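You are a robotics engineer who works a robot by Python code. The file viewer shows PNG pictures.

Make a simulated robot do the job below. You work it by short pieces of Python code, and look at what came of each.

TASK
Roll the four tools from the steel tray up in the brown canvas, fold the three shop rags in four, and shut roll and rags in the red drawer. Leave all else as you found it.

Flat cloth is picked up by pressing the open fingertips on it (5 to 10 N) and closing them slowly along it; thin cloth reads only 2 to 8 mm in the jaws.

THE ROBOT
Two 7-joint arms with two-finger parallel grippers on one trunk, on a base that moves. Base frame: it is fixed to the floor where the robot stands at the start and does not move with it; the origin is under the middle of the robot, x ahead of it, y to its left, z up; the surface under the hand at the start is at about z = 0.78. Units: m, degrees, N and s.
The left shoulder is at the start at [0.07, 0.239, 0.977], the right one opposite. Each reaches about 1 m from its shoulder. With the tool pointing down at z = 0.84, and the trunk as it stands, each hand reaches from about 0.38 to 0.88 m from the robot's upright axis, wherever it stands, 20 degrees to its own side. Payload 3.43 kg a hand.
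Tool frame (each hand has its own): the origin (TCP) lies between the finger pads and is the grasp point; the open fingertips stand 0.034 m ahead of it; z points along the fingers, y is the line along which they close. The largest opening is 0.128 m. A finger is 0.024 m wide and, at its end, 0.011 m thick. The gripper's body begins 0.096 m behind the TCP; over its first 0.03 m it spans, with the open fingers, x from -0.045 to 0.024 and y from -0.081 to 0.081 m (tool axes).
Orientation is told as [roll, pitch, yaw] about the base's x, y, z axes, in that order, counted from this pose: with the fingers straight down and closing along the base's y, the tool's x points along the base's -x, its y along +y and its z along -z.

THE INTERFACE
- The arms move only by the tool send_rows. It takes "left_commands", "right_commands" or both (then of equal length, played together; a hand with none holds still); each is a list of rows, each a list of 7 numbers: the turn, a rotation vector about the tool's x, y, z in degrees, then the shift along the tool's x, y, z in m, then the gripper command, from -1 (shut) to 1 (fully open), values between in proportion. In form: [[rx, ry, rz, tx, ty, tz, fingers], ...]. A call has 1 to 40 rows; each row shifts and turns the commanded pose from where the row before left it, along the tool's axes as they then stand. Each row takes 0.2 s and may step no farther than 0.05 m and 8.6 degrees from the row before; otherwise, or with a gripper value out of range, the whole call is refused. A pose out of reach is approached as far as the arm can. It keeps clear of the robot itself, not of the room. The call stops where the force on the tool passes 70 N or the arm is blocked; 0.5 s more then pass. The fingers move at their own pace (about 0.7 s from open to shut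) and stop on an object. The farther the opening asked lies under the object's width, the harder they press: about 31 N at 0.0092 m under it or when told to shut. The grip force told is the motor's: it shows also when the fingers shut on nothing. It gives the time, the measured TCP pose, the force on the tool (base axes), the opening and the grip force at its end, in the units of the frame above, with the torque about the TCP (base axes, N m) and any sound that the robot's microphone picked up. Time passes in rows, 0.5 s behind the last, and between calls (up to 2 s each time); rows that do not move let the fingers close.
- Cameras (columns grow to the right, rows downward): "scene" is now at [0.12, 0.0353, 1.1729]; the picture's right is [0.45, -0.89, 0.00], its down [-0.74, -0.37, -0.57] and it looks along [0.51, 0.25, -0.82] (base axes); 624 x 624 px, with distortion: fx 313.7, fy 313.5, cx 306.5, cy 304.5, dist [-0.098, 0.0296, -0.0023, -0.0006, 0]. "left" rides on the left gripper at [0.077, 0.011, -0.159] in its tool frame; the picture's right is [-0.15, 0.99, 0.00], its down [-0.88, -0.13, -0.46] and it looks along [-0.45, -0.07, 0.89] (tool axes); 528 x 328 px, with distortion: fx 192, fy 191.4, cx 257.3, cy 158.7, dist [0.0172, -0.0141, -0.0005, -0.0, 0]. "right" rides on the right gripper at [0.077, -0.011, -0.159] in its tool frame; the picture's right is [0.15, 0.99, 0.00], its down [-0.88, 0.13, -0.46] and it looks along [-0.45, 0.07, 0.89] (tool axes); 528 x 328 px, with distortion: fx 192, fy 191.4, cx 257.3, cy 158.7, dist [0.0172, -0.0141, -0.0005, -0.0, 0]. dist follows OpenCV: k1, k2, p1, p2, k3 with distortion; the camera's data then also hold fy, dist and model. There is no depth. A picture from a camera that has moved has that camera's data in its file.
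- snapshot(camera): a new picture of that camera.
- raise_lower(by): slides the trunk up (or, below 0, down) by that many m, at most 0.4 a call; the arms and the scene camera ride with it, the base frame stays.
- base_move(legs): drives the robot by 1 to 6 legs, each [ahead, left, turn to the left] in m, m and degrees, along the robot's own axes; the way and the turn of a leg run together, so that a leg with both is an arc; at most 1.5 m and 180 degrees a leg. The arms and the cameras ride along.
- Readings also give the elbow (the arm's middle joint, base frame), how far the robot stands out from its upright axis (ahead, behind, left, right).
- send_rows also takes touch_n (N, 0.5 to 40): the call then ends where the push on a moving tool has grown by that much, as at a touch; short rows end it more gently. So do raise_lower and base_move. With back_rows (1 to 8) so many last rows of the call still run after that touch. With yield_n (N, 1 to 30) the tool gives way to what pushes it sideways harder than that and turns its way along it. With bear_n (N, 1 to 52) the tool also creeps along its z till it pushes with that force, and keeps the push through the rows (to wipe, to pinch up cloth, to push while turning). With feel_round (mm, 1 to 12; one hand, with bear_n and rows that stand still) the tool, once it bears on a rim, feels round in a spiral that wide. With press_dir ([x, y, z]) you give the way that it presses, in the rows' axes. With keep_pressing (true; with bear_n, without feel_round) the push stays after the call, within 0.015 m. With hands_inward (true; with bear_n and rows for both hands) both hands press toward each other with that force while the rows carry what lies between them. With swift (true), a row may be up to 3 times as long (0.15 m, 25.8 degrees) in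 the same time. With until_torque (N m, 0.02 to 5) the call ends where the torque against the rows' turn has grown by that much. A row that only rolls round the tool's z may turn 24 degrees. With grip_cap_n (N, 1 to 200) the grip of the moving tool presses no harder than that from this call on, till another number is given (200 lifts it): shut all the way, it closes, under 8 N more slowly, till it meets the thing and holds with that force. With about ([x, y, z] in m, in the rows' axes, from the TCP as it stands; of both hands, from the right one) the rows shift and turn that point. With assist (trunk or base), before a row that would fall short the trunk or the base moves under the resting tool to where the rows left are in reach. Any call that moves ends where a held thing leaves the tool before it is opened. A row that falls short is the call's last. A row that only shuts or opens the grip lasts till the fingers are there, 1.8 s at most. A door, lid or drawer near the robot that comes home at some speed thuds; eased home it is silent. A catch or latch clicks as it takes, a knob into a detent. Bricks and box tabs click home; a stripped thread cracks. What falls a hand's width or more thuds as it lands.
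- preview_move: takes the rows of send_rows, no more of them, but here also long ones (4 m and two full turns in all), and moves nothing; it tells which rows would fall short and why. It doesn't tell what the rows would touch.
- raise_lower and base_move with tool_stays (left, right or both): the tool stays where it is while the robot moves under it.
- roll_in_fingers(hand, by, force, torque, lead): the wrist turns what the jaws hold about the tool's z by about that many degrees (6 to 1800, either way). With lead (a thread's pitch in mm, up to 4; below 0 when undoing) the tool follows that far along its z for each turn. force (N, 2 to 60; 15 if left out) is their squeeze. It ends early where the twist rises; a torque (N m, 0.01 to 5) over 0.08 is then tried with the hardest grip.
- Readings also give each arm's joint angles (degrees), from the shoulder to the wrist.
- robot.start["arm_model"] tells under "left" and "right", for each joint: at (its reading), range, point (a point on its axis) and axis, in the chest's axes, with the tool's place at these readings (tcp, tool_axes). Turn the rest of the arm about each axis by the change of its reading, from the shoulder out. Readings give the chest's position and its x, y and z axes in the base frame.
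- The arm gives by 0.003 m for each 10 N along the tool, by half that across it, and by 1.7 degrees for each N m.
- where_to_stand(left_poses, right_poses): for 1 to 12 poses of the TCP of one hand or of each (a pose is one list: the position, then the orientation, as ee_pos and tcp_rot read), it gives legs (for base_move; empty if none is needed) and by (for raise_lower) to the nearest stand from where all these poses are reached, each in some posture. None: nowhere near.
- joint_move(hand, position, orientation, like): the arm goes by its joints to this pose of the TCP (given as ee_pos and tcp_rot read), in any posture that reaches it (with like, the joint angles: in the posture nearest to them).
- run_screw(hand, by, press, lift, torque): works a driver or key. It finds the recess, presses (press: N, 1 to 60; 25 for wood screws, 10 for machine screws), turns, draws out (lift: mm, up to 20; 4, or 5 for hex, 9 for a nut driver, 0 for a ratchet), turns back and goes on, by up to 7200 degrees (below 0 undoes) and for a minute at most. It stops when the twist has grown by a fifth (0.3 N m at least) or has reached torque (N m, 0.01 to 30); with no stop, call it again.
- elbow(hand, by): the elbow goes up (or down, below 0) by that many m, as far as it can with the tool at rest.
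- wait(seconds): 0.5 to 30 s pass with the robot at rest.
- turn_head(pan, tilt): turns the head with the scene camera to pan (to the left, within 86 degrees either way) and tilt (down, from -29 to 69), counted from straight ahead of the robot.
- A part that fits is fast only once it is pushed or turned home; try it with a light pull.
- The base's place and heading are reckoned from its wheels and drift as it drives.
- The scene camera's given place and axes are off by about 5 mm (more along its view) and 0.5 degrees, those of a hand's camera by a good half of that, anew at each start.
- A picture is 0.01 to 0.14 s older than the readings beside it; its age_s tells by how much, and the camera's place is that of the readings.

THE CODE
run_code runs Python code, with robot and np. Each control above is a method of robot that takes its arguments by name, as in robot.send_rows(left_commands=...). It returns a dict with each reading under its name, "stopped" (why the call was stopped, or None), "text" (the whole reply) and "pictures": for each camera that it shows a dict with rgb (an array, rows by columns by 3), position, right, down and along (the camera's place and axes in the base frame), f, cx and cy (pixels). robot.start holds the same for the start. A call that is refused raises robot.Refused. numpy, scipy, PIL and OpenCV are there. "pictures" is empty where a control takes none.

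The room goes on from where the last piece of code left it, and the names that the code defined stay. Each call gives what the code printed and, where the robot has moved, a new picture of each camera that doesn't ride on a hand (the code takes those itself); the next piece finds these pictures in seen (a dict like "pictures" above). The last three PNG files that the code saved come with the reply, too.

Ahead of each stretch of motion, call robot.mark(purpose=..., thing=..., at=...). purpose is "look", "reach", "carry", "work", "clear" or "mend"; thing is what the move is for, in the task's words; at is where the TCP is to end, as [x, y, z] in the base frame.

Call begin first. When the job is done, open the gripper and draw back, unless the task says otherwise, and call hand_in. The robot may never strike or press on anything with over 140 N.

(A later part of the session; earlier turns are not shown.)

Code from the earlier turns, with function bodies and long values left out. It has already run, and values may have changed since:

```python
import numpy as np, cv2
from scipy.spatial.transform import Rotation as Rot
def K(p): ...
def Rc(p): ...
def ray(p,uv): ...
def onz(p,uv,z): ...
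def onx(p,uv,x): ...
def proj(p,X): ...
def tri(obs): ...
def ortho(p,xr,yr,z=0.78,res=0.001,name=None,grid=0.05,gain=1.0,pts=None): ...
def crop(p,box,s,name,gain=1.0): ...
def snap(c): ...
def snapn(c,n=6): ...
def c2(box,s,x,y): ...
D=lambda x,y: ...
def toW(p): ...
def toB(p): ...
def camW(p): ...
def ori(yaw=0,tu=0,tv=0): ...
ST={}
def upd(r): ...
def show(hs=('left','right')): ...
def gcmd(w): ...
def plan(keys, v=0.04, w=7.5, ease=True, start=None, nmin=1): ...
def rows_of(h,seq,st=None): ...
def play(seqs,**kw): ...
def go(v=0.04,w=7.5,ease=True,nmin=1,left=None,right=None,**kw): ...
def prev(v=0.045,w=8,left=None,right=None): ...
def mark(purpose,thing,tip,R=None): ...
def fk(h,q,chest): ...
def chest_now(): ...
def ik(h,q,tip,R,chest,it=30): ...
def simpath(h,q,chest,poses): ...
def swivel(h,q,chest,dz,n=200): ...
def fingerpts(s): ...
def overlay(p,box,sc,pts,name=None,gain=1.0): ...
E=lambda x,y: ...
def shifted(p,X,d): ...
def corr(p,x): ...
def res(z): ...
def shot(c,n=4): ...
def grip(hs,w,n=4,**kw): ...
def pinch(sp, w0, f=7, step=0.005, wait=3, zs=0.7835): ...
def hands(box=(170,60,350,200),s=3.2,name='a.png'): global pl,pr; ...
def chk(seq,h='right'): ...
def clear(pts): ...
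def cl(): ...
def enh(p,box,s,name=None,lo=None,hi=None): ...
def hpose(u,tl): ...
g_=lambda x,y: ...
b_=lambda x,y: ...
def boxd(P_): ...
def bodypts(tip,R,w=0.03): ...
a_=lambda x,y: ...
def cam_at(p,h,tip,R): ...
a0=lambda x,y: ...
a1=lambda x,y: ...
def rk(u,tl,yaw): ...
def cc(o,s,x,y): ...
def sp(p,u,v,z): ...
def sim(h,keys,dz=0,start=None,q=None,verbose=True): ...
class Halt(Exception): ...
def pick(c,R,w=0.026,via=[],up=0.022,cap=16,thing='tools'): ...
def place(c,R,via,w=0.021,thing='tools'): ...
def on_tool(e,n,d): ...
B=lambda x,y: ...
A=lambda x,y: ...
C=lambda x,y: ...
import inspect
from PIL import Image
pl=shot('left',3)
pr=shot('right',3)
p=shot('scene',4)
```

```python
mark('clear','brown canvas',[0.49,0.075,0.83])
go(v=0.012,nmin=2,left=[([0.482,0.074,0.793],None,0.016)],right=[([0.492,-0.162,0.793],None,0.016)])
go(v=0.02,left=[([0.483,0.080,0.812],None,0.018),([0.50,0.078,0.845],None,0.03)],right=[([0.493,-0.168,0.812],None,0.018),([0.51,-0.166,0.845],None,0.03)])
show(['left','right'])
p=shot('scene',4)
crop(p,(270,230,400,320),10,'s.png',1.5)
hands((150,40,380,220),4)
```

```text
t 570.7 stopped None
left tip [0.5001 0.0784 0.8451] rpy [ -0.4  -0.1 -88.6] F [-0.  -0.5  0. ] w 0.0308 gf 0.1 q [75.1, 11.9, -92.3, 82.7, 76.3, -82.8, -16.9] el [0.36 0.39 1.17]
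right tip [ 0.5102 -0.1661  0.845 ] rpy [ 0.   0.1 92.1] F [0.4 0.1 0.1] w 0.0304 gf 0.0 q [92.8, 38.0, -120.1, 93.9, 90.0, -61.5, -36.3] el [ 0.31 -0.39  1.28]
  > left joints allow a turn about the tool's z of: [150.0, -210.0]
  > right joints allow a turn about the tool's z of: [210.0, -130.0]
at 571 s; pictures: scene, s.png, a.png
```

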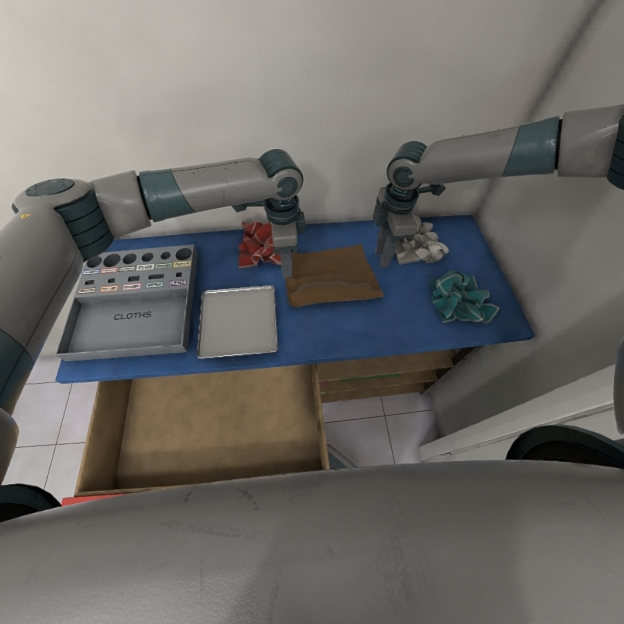

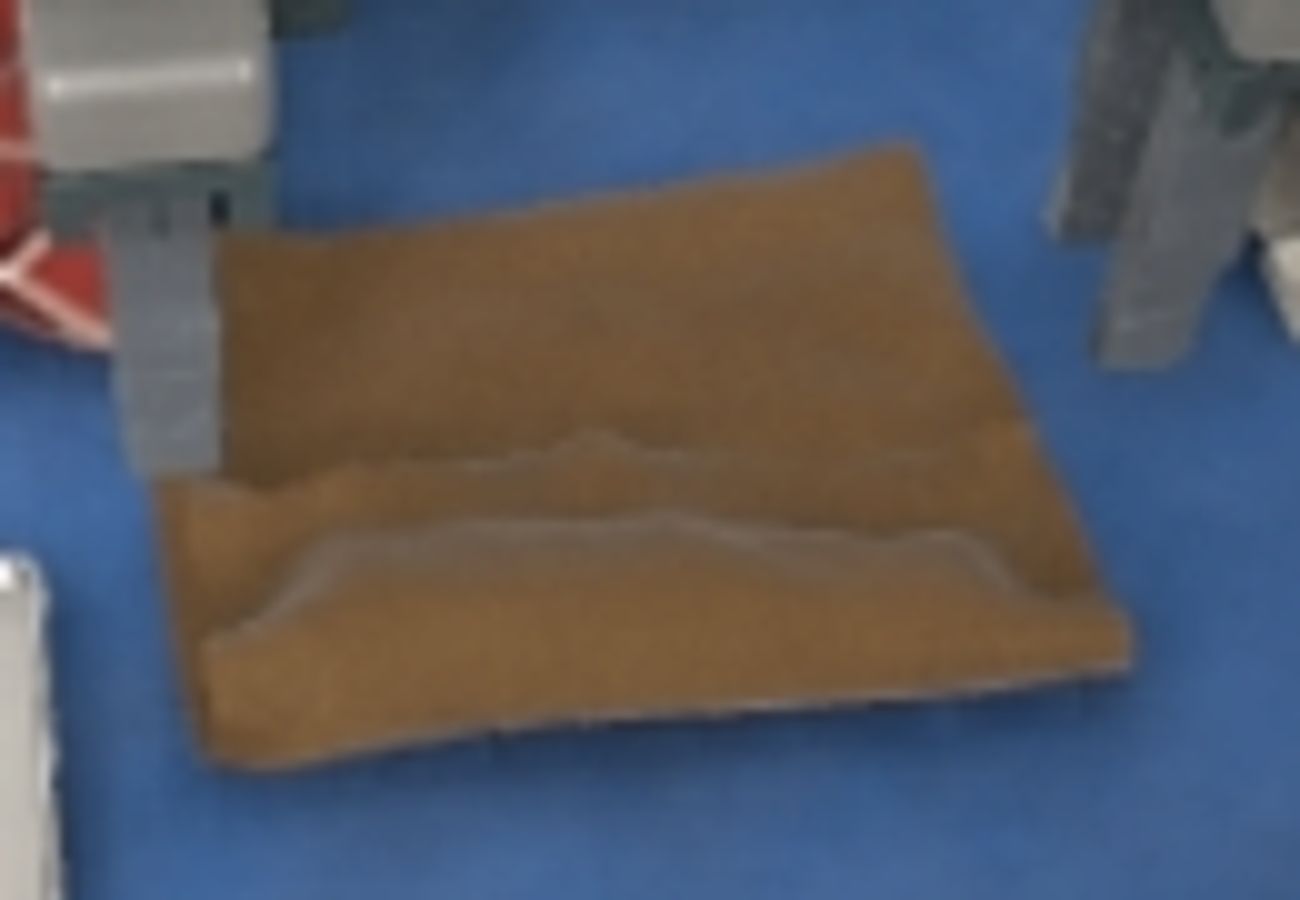

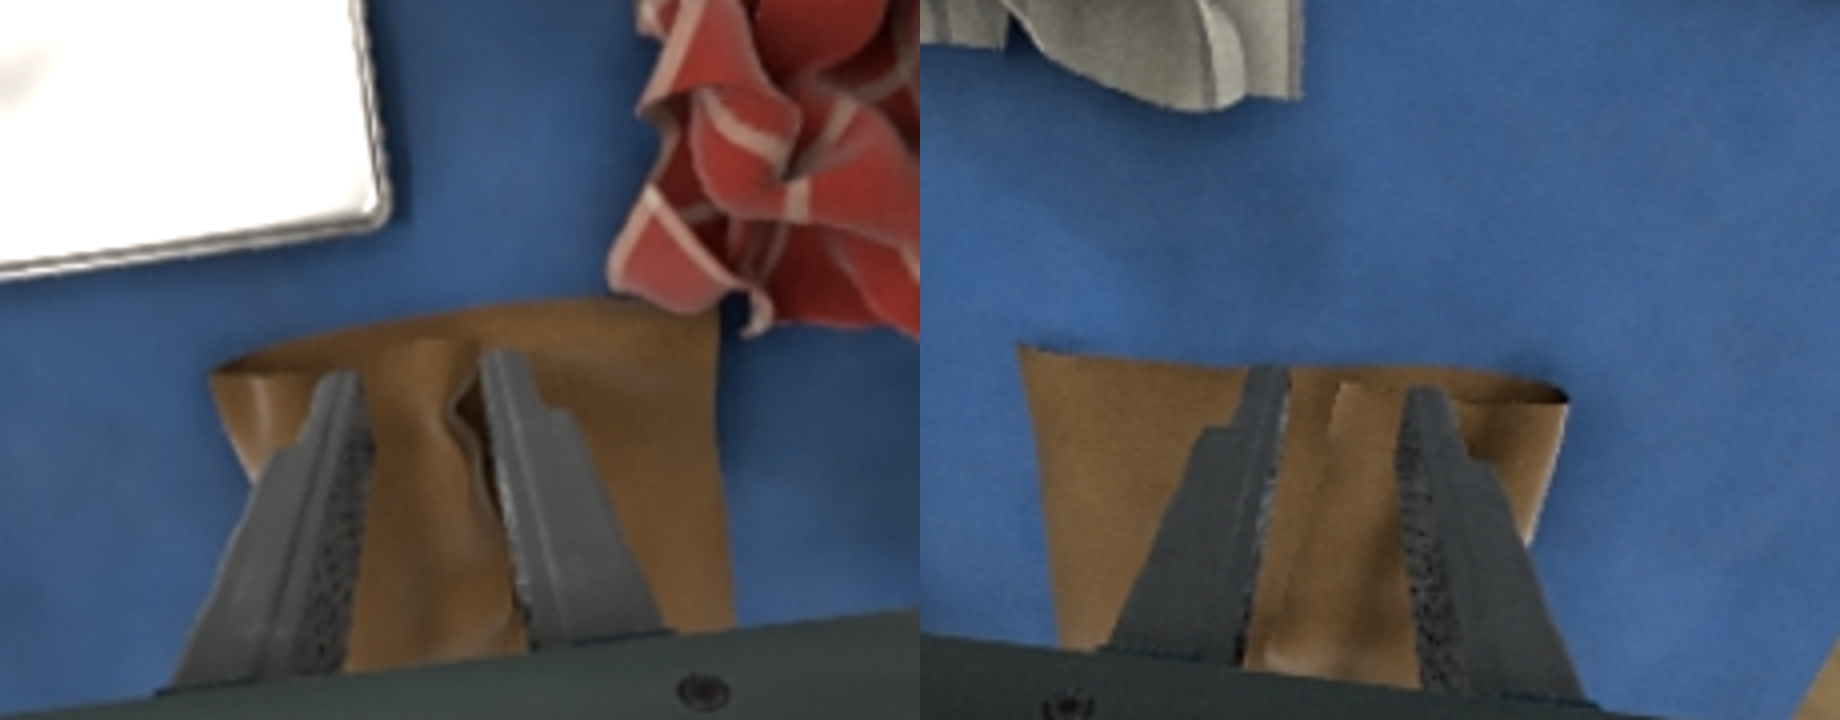

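```python
a=ortho(p,(0.38,0.68),(-0.22,0.16),z=0.782,res=0.0004,grid=0.02,gain=1.5,name='s.png')
b=ortho(pl,(0.38,0.68),(-0.02,0.18),z=0.782,res=0.0004,grid=0.02,gain=1.6)
c=ortho(pr,(0.38,0.68),(-0.26,-0.06),z=0.782,res=0.0004,grid=0.02,gain=1.5)
Image.fromarray(np.hstack([b,c])).save('a.png')
```

```text
at 571 s; pictures: s.png, a.png
```

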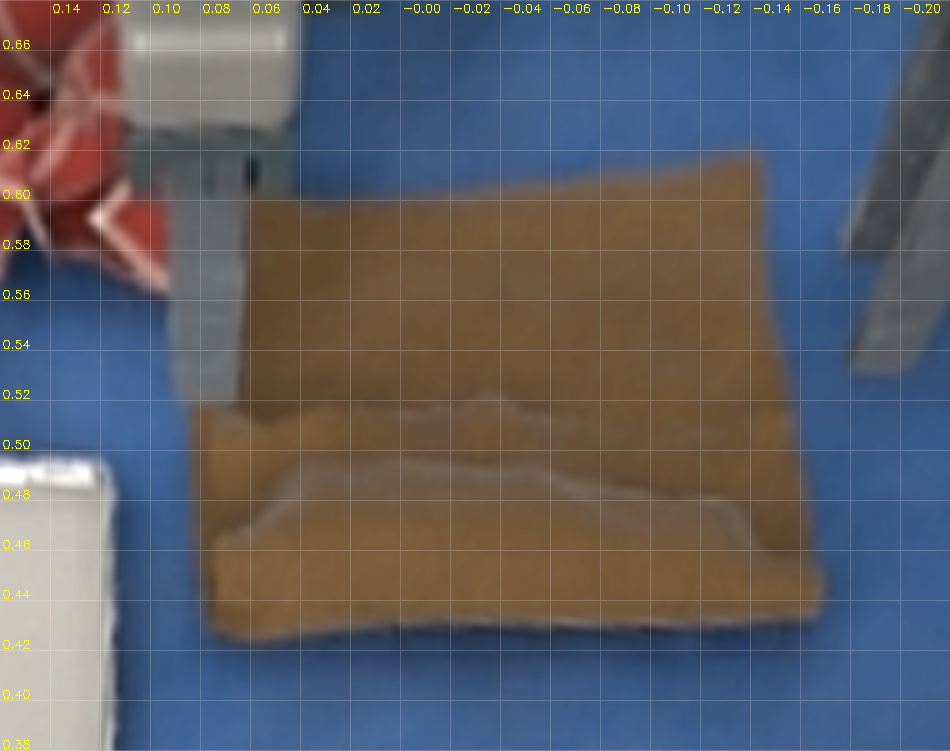

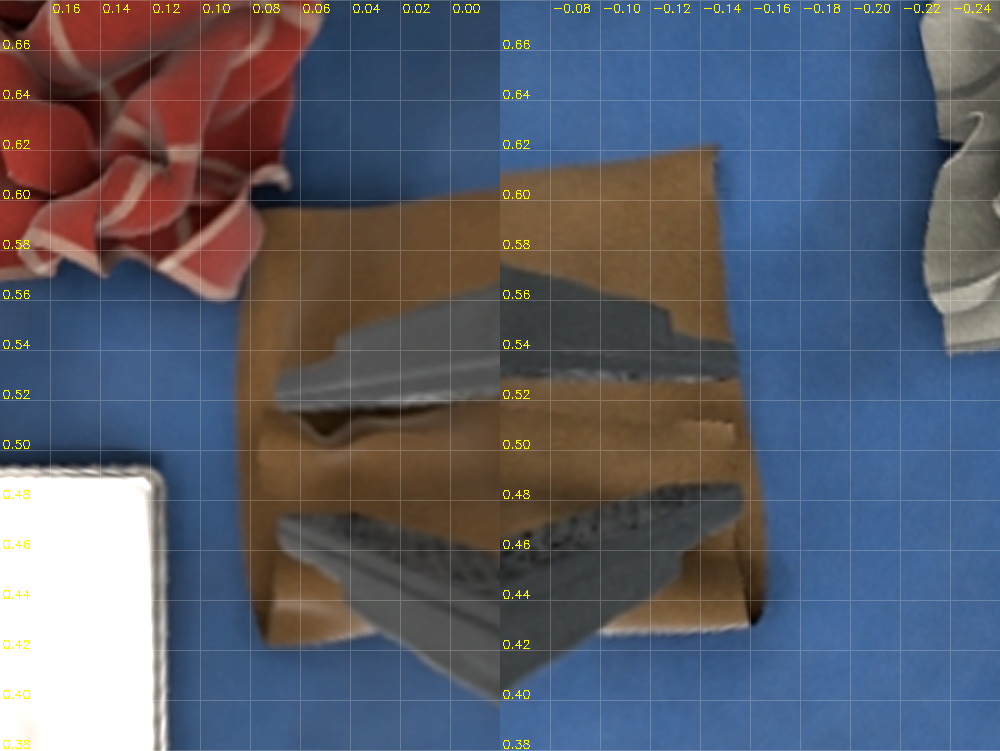

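```python
def oriy(yaw,lean):
    # fingers lean by 'lean' degrees toward the tool's +x (camera side); both fingertips stay level
    return ori(yaw)@Rot.from_euler('y',lean,degrees=True).as_matrix()
Rr=oriy(135,9); Rl=ori(-88)
print(Rr[:,2],Rr[:,0])
tl=[0.586,0.048,0.815]; tr=[0.612,-0.138,0.815]
A=bodypts(np.array(tl),Rl,0.034); B=bodypts(np.array(tr),Rr,0.044)
from scipy.spatial import cKDTree
print('gap',cKDTree(A).query(B)[0].min(),'max u',A[:,0].max(),B[:,0].max())
K=dict(left=[([0.55,0.06,0.845],Rl,0.034),(tl,Rl,0.034)],right=[([0.565,-0.15,0.845],oriy(118,5),0.04),(tr,Rr,0.044)])
s=plan(K); chk(s['right']); prev(**K)
mark('reach','brown canvas',tr,Rr)
go(**K); show(['left','right'])
p=shot('scene',4)
hands((130,30,400,230),3.5)
```

```text
[ 0.1106 -0.1106 -0.9877] [ 0.6984 -0.6984  0.1564]
gap 0.0332663335737784 max u 0.6685211343401593 0.6942150834760208
right clear 0.076 err 0.000 [  88.   24. -120.   73.   88.  -61.  -83.]
6 rows: every row is in reach
t 572.9 stopped None
left tip [0.5862 0.0486 0.815 ] rpy [  0.1  -0.1 -87.9] F [ 0.1 -0.7  0.2] w 0.0338 gf 0.1 q [74.2, 0.3, -91.9, 53.8, 78.0, -78.8, -33.3] el [0.36 0.3  1.16]
right tip [ 0.6119 -0.1374  0.8146] rpy [ -0.1   8.7 135.1] F [0.2 0.1 0.8] w 0.0426 gf 0.0 q [88.3, 24.9, -119.8, 73.8, 87.4, -60.8, -82.4] el [ 0.35 -0.3   1.25]
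  > left joints allow a turn about the tool's z of: [130.0, -210.0]
  > right joints allow a turn about the tool's z of: [250.0, -80.0]
at 573 s; pictures: scene, a.png
```

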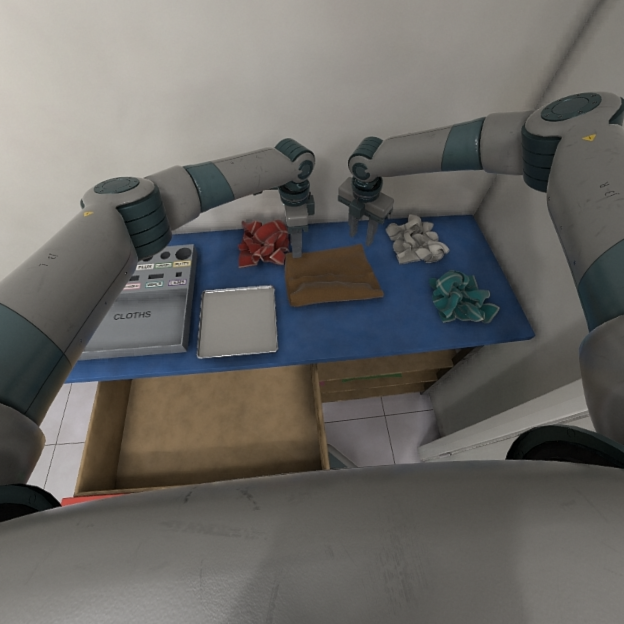

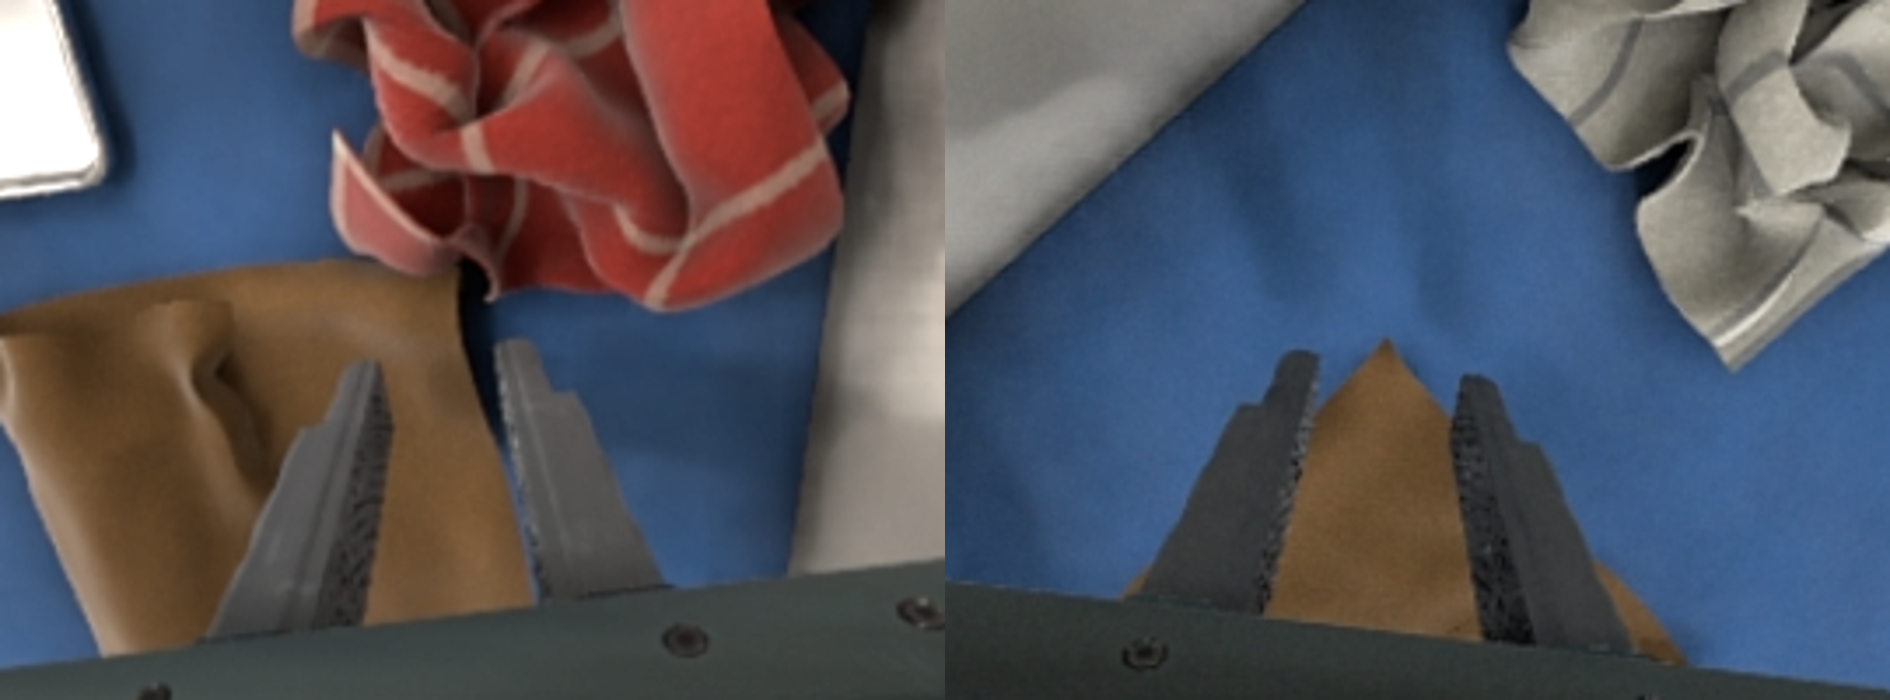

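```python
def fingerpts(c,R,w):
    L=[]
    for sg in(-1,1):
        for x in np.linspace(-0.012,0.012,5):
            for y in(0,0.011): L.append(np.array([c[0],c[1],0.782])+R[:,0]*x+R[:,1]*sg*(w/2+y))
    return np.array(L)
b=ortho(pl,(0.40,0.68),(-0.06,0.14),z=0.784,res=0.0004,grid=0.02,gain=1.6,pts=fingerpts((0.586,0.048),Rl,0.034))
c=ortho(pr,(0.40,0.68),(-0.22,-0.02),z=0.782,res=0.0004,grid=0.02,gain=1.5,pts=fingerpts((0.612,-0.138),Rr,0.044))
Image.fromarray(np.hstack([b,c])).save('a.png')
a=ortho(p,(0.38,0.68),(-0.22,0.16),z=0.782,res=0.0004,grid=0.02,gain=1.5,name='s.png')
print(p['position'] if 'position' in p else p.keys())
```

```text
[0.0151 0.0775 1.4655]
at 573 s; pictures: a.png, s.png
```

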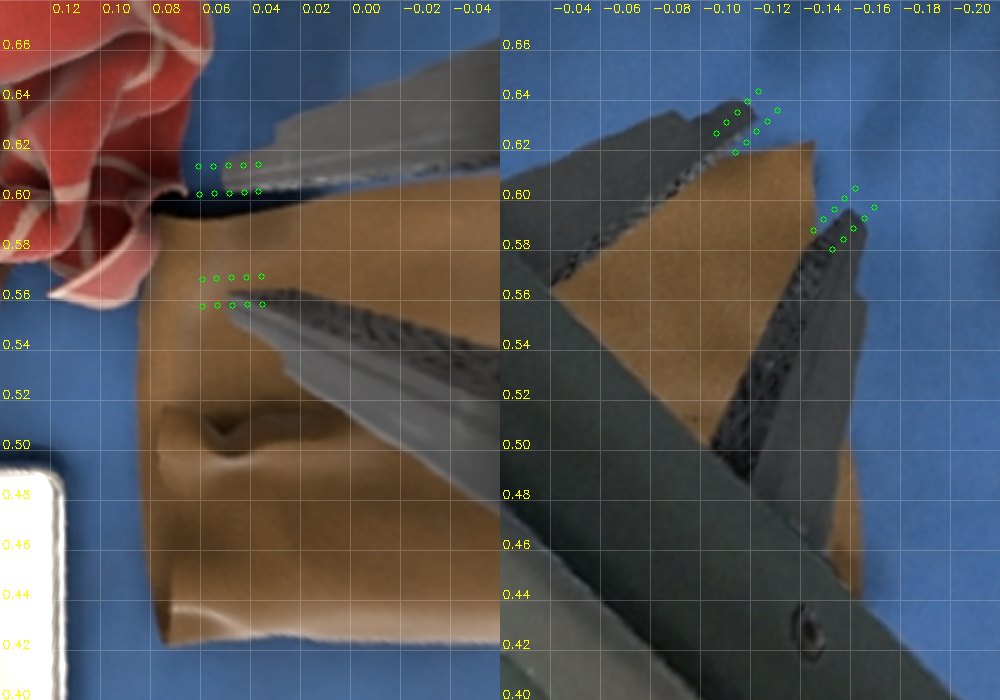

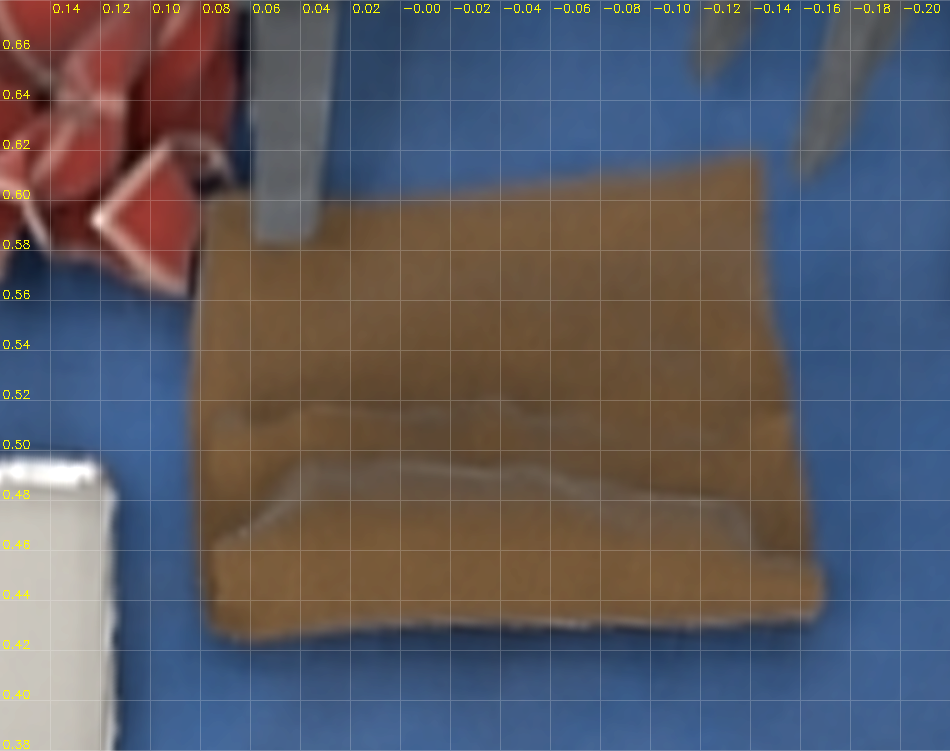

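```python
pinch({'left':((0.587,0.047),Rl,-1),'right':((0.612,-0.137),Rr,0)},0.036,f=7,step=0.006,wait=2)
p=shot('scene',3)
crop(p,(270,215,400,320),9,'s.png',1.5)
hands((150,50,380,210),4)
```

```text
t 581.1 stopped None
left tip [0.5727 0.045  0.7816] rpy [  0.4  -0.3 -88. ] F [ 2.9 -2.7  6.1] w 0.008 gf 8.3 q [71.2, 0.2, -92.4, 54.2, 75.6, -76.6, -32.2] el [0.36 0.3  1.14]
right tip [ 0.6127 -0.1373  0.7829] rpy [ -0.1   8.8 135. ] F [-1.9  0.8  7.9] w 0.0 gf 14.2 q [85.4, 23.4, -120.7, 70.3, 87.0, -58.4, -83.2] el [ 0.36 -0.29  1.23]
  > left joints allow a turn about the tool's z of: [140.0, -210.0]
  > right joints allow a turn about the tool's z of: [260.0, -80.0]
at 581 s; pictures: scene, s.png, a.png
```

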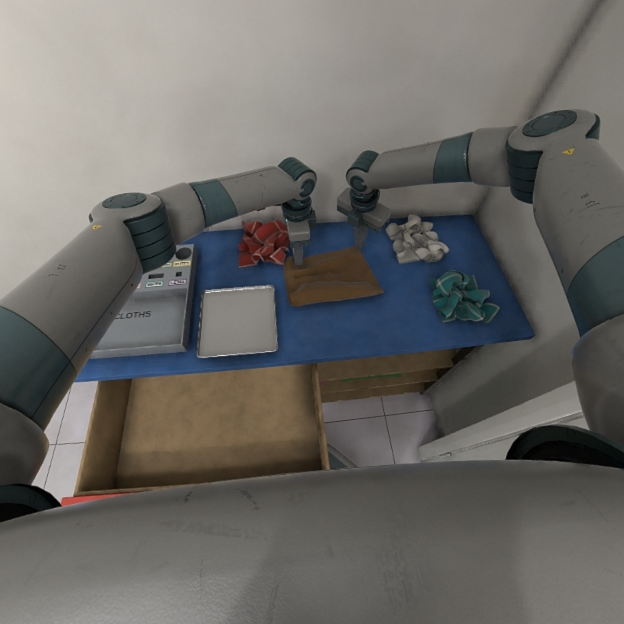

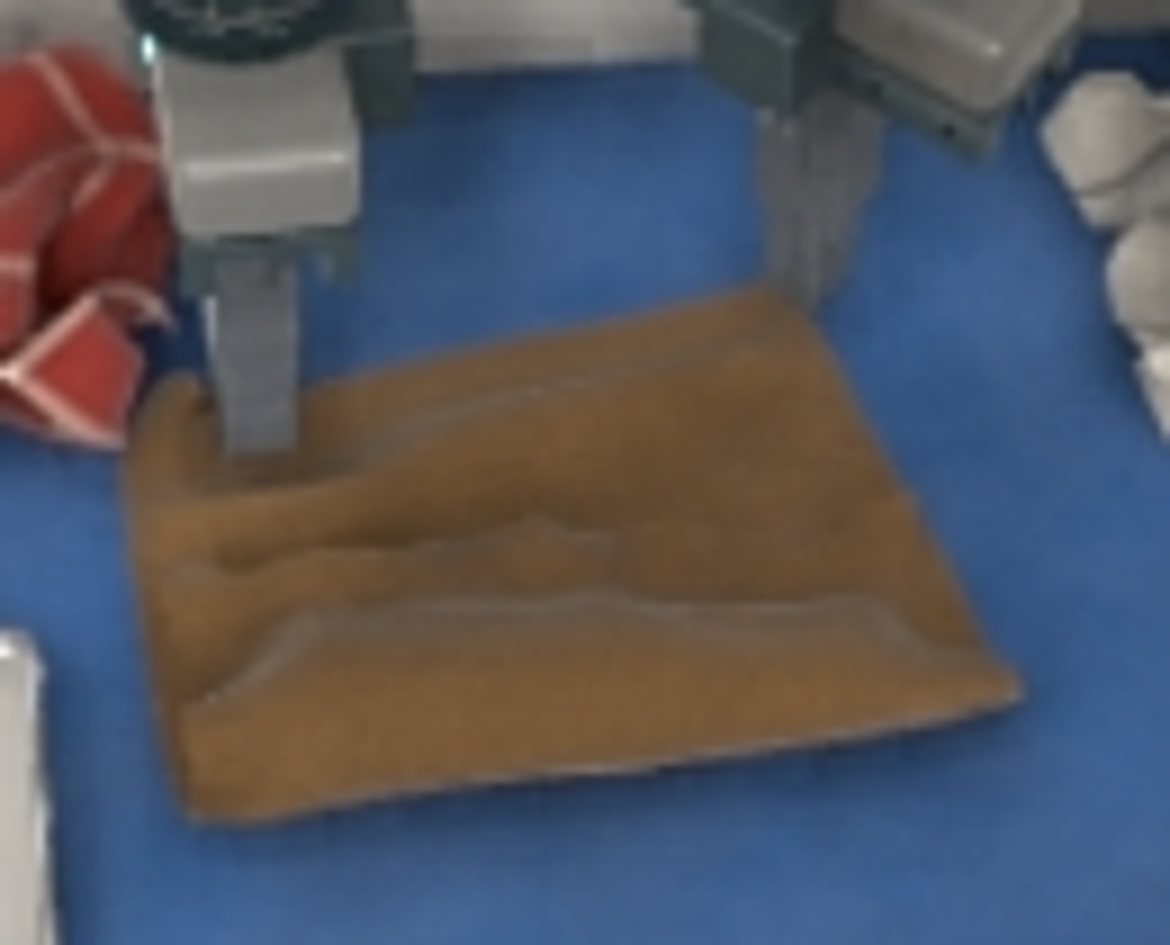

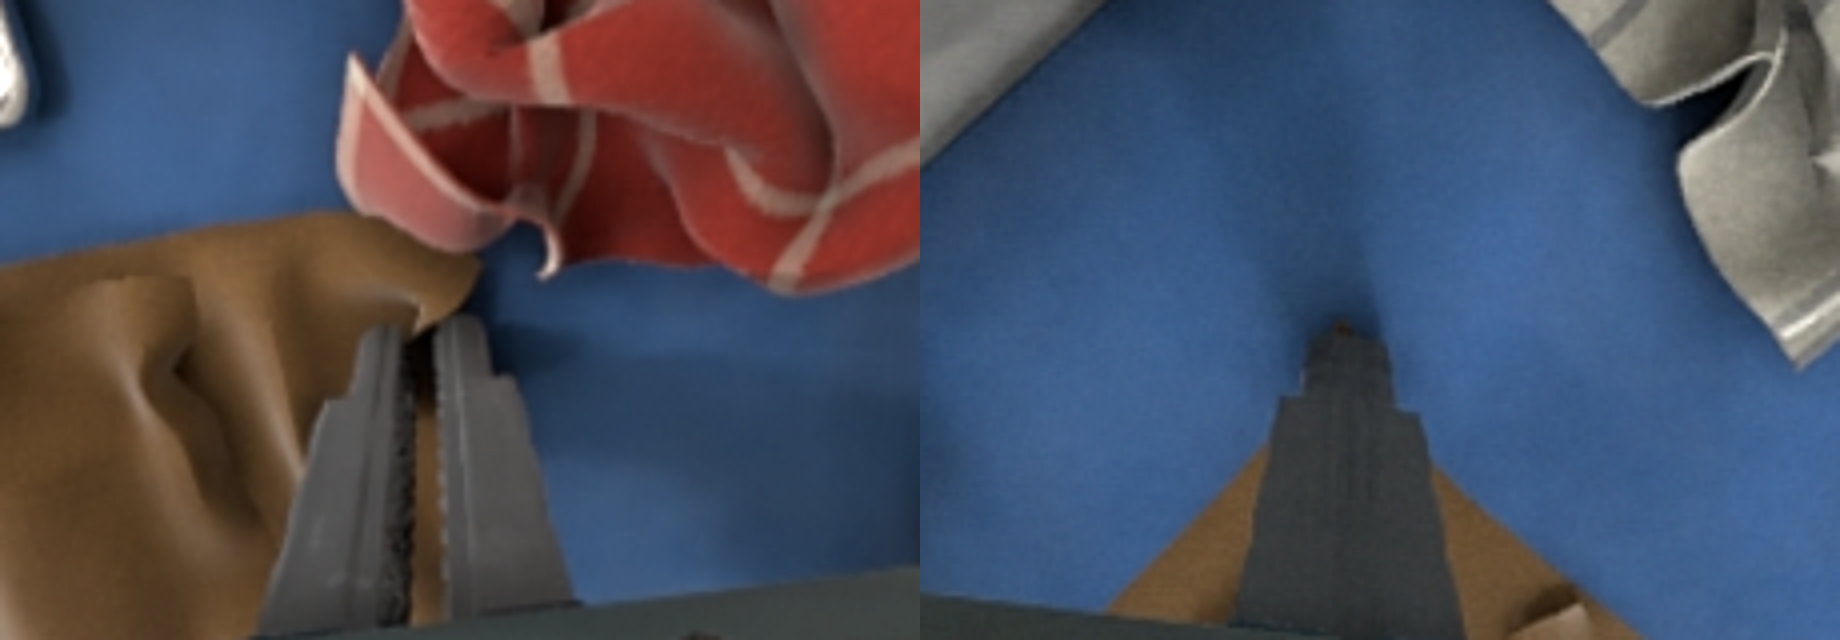

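```python
mark('work','brown canvas',[0.565,0.045,0.81],Rl)
go(v=0.012,left=[([0.571,0.045,0.795],Rl,0),([0.565,0.045,0.812],Rl,0)],right=[([0.611,-0.137,0.797],oriy(132,8),0),([0.605,-0.139,0.82],oriy(120,6),0)])
show(['left','right'])
p=shot('scene',3)
crop(p,(270,215,400,320),9,'s.png',1.5)
hands((150,50,380,210),4)
```

```text
t 582.7 stopped None
left tip [0.5633 0.0458 0.8081] rpy [ -0.4   0.1 -88. ] F [-0.5 -0.9  0.1] w 0.0015 gf 29.4 q [73.0, 1.9, -91.5, 59.5, 76.2, -79.8, -29.3] el [0.36 0.31 1.15]
right tip [ 0.6044 -0.139   0.8168] rpy [  0.    6.2 119.8] F [0.2 0.3 0.5] w 0.0 gf 13.6 q [87.8, 25.2, -118.3, 72.3, 90.6, -63.3, -70.6] el [ 0.35 -0.31  1.25]
  > left joints allow a turn about the tool's z of: [140.0, -210.0]
  > right joints allow a turn about the tool's z of: [240.0, -100.0]
at 583 s; pictures: scene, s.png, a.png
```

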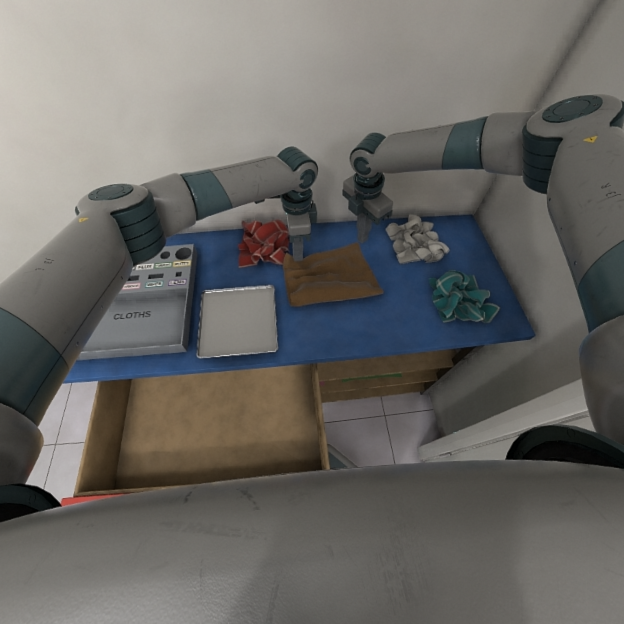

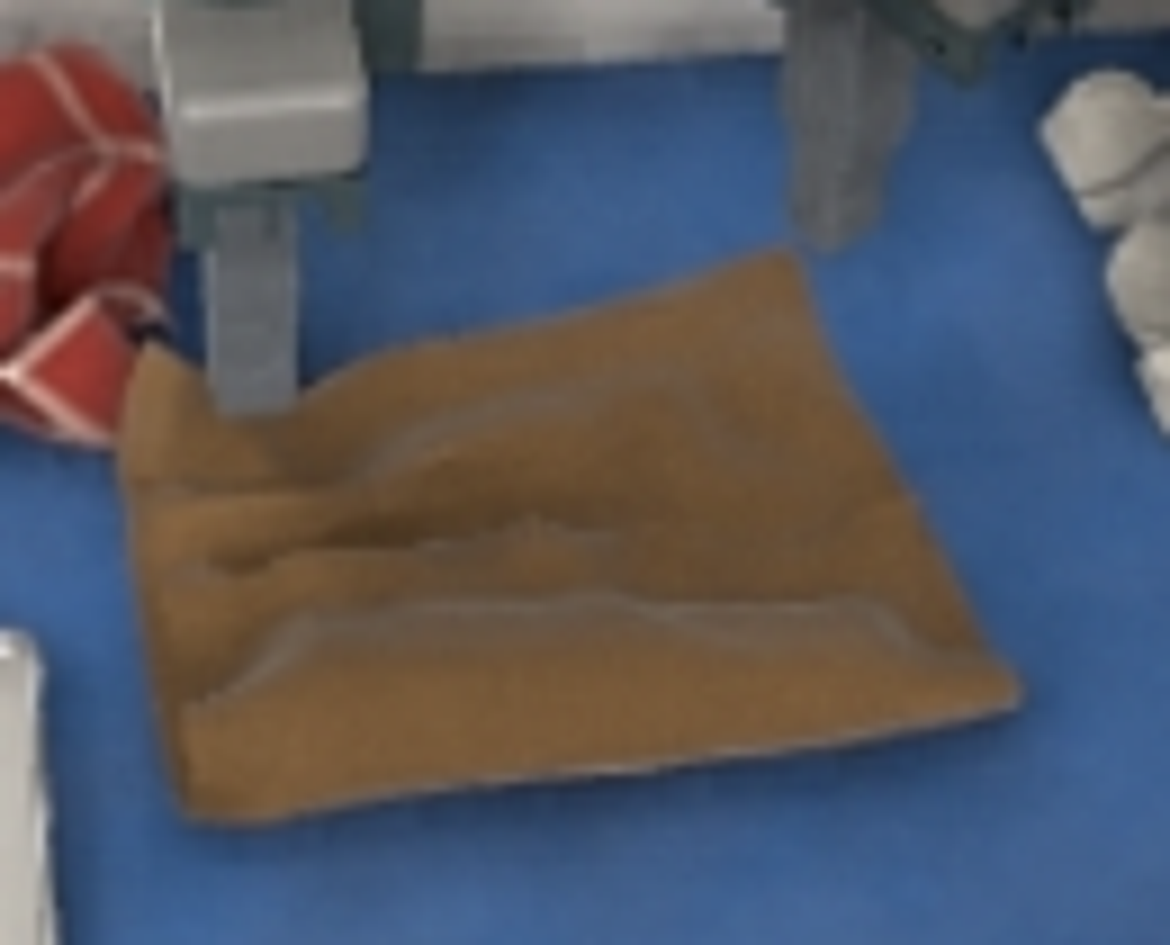

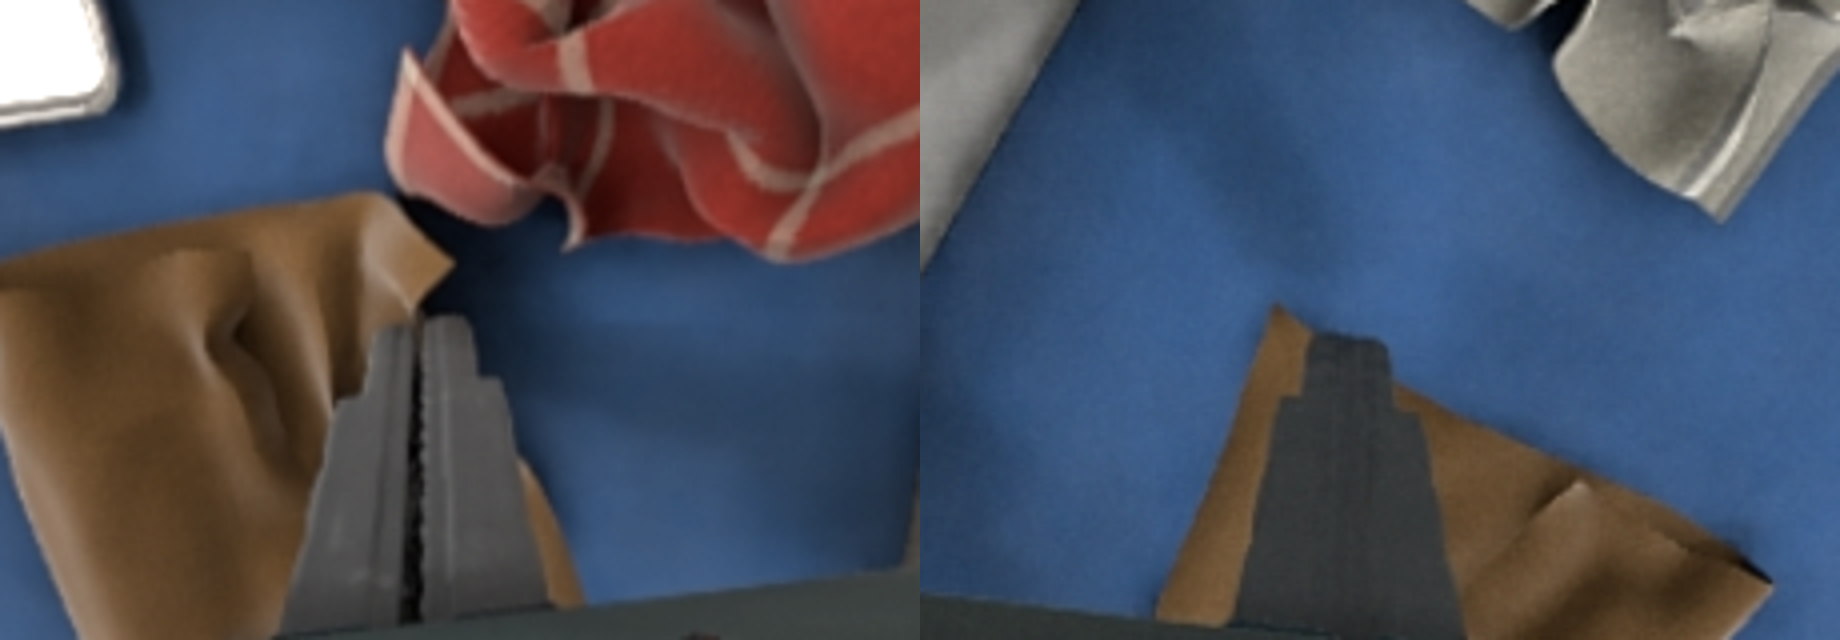

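```python
ap=onz(pr,c2((150,50),4,1279-920,305),0.783); print(ap)
print(onz(p,c2((270,215),9,790,250),0.783))
c=ortho(pr,(0.42,0.68),(-0.22,-0.02),z=0.782,res=0.0004,grid=0.02,gain=1.5)
a=ortho(p,(0.42,0.68),(-0.22,0.12),z=0.782,res=0.0004,grid=0.02,gain=1.5)
Image.fromarray(np.hstack([a,c])).save('a.png')
```

```text
Traceback (most recent call last):
  File "code181", line 1, in <module>
    ap=onz(pr,c2((150,50),4,1279-920,305),0.783); print(ap)
  File "code2", line 13, in onz
    d=ray(p,uv); o=np.array(p['position']); t=(z-o[2])/d[:,2]
  File "code2", line 9, in ray
    n=cv2.undistortPointsIter(uv,K(p),np.array(p['dist'],float),None,None,(3,100,1e-9)).reshape(-1,2)
                                 ~^^^
TypeError: 'dict' object is not callable
at 583 s; pictures: none, as the robot has not moved
```

```python
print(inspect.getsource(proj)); print([k for k in p if k!='rgb'])
def K(p): return np.array([[p['f'],0,p['cx']],[0,p['fy'],p['cy']],[0,0,1.]])
ap=onz(pr,c2((150,50),4,1279-920,305),0.783); print(ap)
print(onz(p,c2((270,215),9,790,250),0.783))
c=ortho(pr,(0.42,0.68),(-0.22,-0.02),z=0.782,res=0.0004,grid=0.02,gain=1.5)
a=ortho(p,(0.42,0.68),(-0.22,0.12),z=0.782,res=0.0004,grid=0.02,gain=1.5)
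Image.fromarray(np.hstack([a,c])).save('a.png')
import types
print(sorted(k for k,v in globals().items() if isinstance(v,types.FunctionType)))
```

```text
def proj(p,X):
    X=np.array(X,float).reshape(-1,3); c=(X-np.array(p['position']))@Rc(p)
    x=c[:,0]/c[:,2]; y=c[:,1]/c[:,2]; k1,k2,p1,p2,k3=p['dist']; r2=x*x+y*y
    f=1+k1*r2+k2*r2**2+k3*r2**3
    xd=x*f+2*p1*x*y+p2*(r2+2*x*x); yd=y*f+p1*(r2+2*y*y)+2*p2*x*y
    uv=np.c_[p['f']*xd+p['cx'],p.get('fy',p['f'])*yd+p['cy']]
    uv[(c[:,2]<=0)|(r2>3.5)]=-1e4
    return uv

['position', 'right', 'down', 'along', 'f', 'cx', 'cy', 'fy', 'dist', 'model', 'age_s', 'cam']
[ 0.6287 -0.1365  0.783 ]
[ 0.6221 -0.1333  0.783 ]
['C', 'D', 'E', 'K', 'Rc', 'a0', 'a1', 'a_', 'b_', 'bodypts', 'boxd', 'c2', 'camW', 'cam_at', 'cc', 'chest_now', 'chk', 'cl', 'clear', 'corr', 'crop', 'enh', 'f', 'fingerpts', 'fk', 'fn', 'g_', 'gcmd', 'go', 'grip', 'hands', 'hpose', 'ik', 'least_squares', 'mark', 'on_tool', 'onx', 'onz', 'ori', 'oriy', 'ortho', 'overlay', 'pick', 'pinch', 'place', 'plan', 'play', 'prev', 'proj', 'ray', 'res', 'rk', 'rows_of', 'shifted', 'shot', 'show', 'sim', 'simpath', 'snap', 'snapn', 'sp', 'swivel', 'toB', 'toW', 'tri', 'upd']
at 583 s; pictures: a.png
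```

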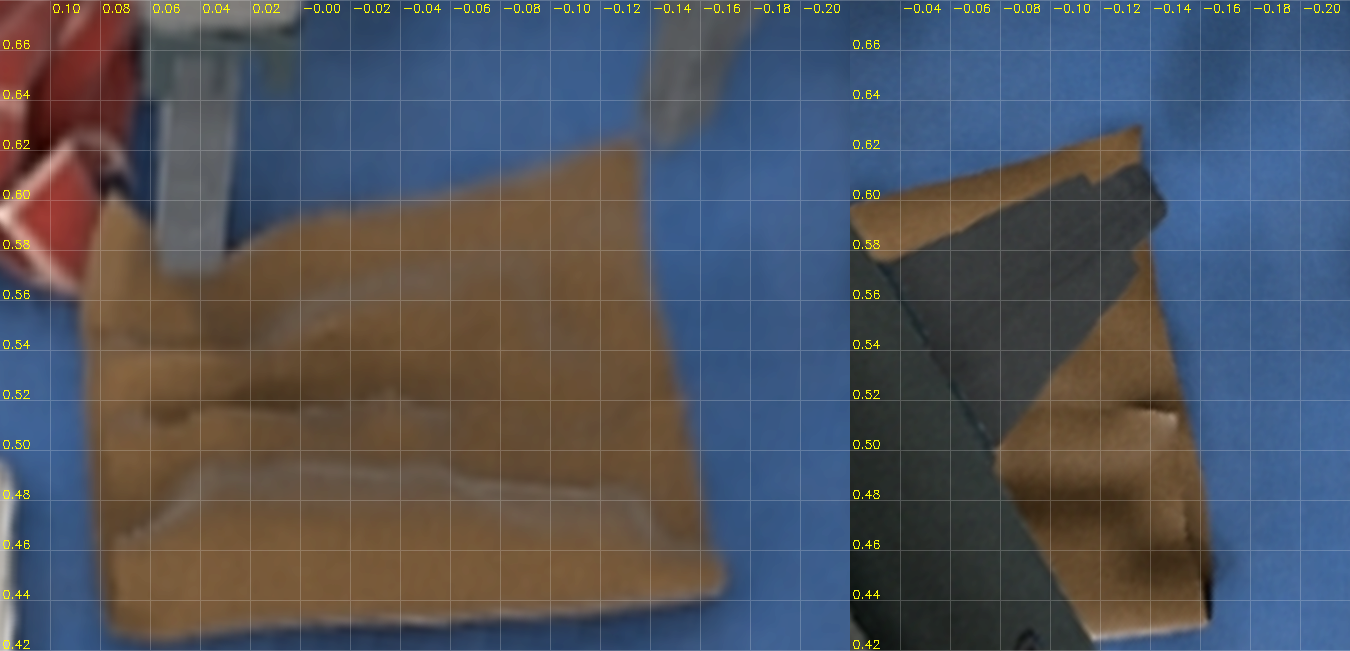

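```python
Rr=oriy(138,4); tr=[0.611,-0.124,0.795]
A=bodypts(ST['left']['tip'],ST['left']['R'],0.004); B=bodypts(np.array(tr),Rr,0.038)
gap=cKDTree(A).query(B)[0].min(); print('gap',gap,'max u',B[:,0].max())
assert gap>0.015 and B[:,0].max()<0.712
mark('mend','brown canvas',tr,Rr)
go(v=0.02,right=[([0.611,-0.124,0.805],Rr,0.038)])
pinch({'right':((0.611,-0.124),Rr,0)},0.038,f=7,step=0.006,wait=2)
p=shot('scene',3)
crop(p,(270,215,400,320),9,'s.png',1.5)
hands((150,50,380,210),4)
```

```text
gap 0.028305512035895954 max u 0.7068945196075377
t 587.6 stopped None
right tip [ 0.611  -0.1246  0.782 ] rpy [ -0.1   3.8 138.2] F [-1.7 -0.9  6.5] w 0.0 gf 19.4 q [83.3, 23.3, -116.4, 66.4, 91.7, -60.4, -92.7] el [ 0.36 -0.29  1.22]
  > right joints allow a turn about the tool's z of: [270.0, -70.0]
at 588 s; pictures: scene, s.png, a.png
```

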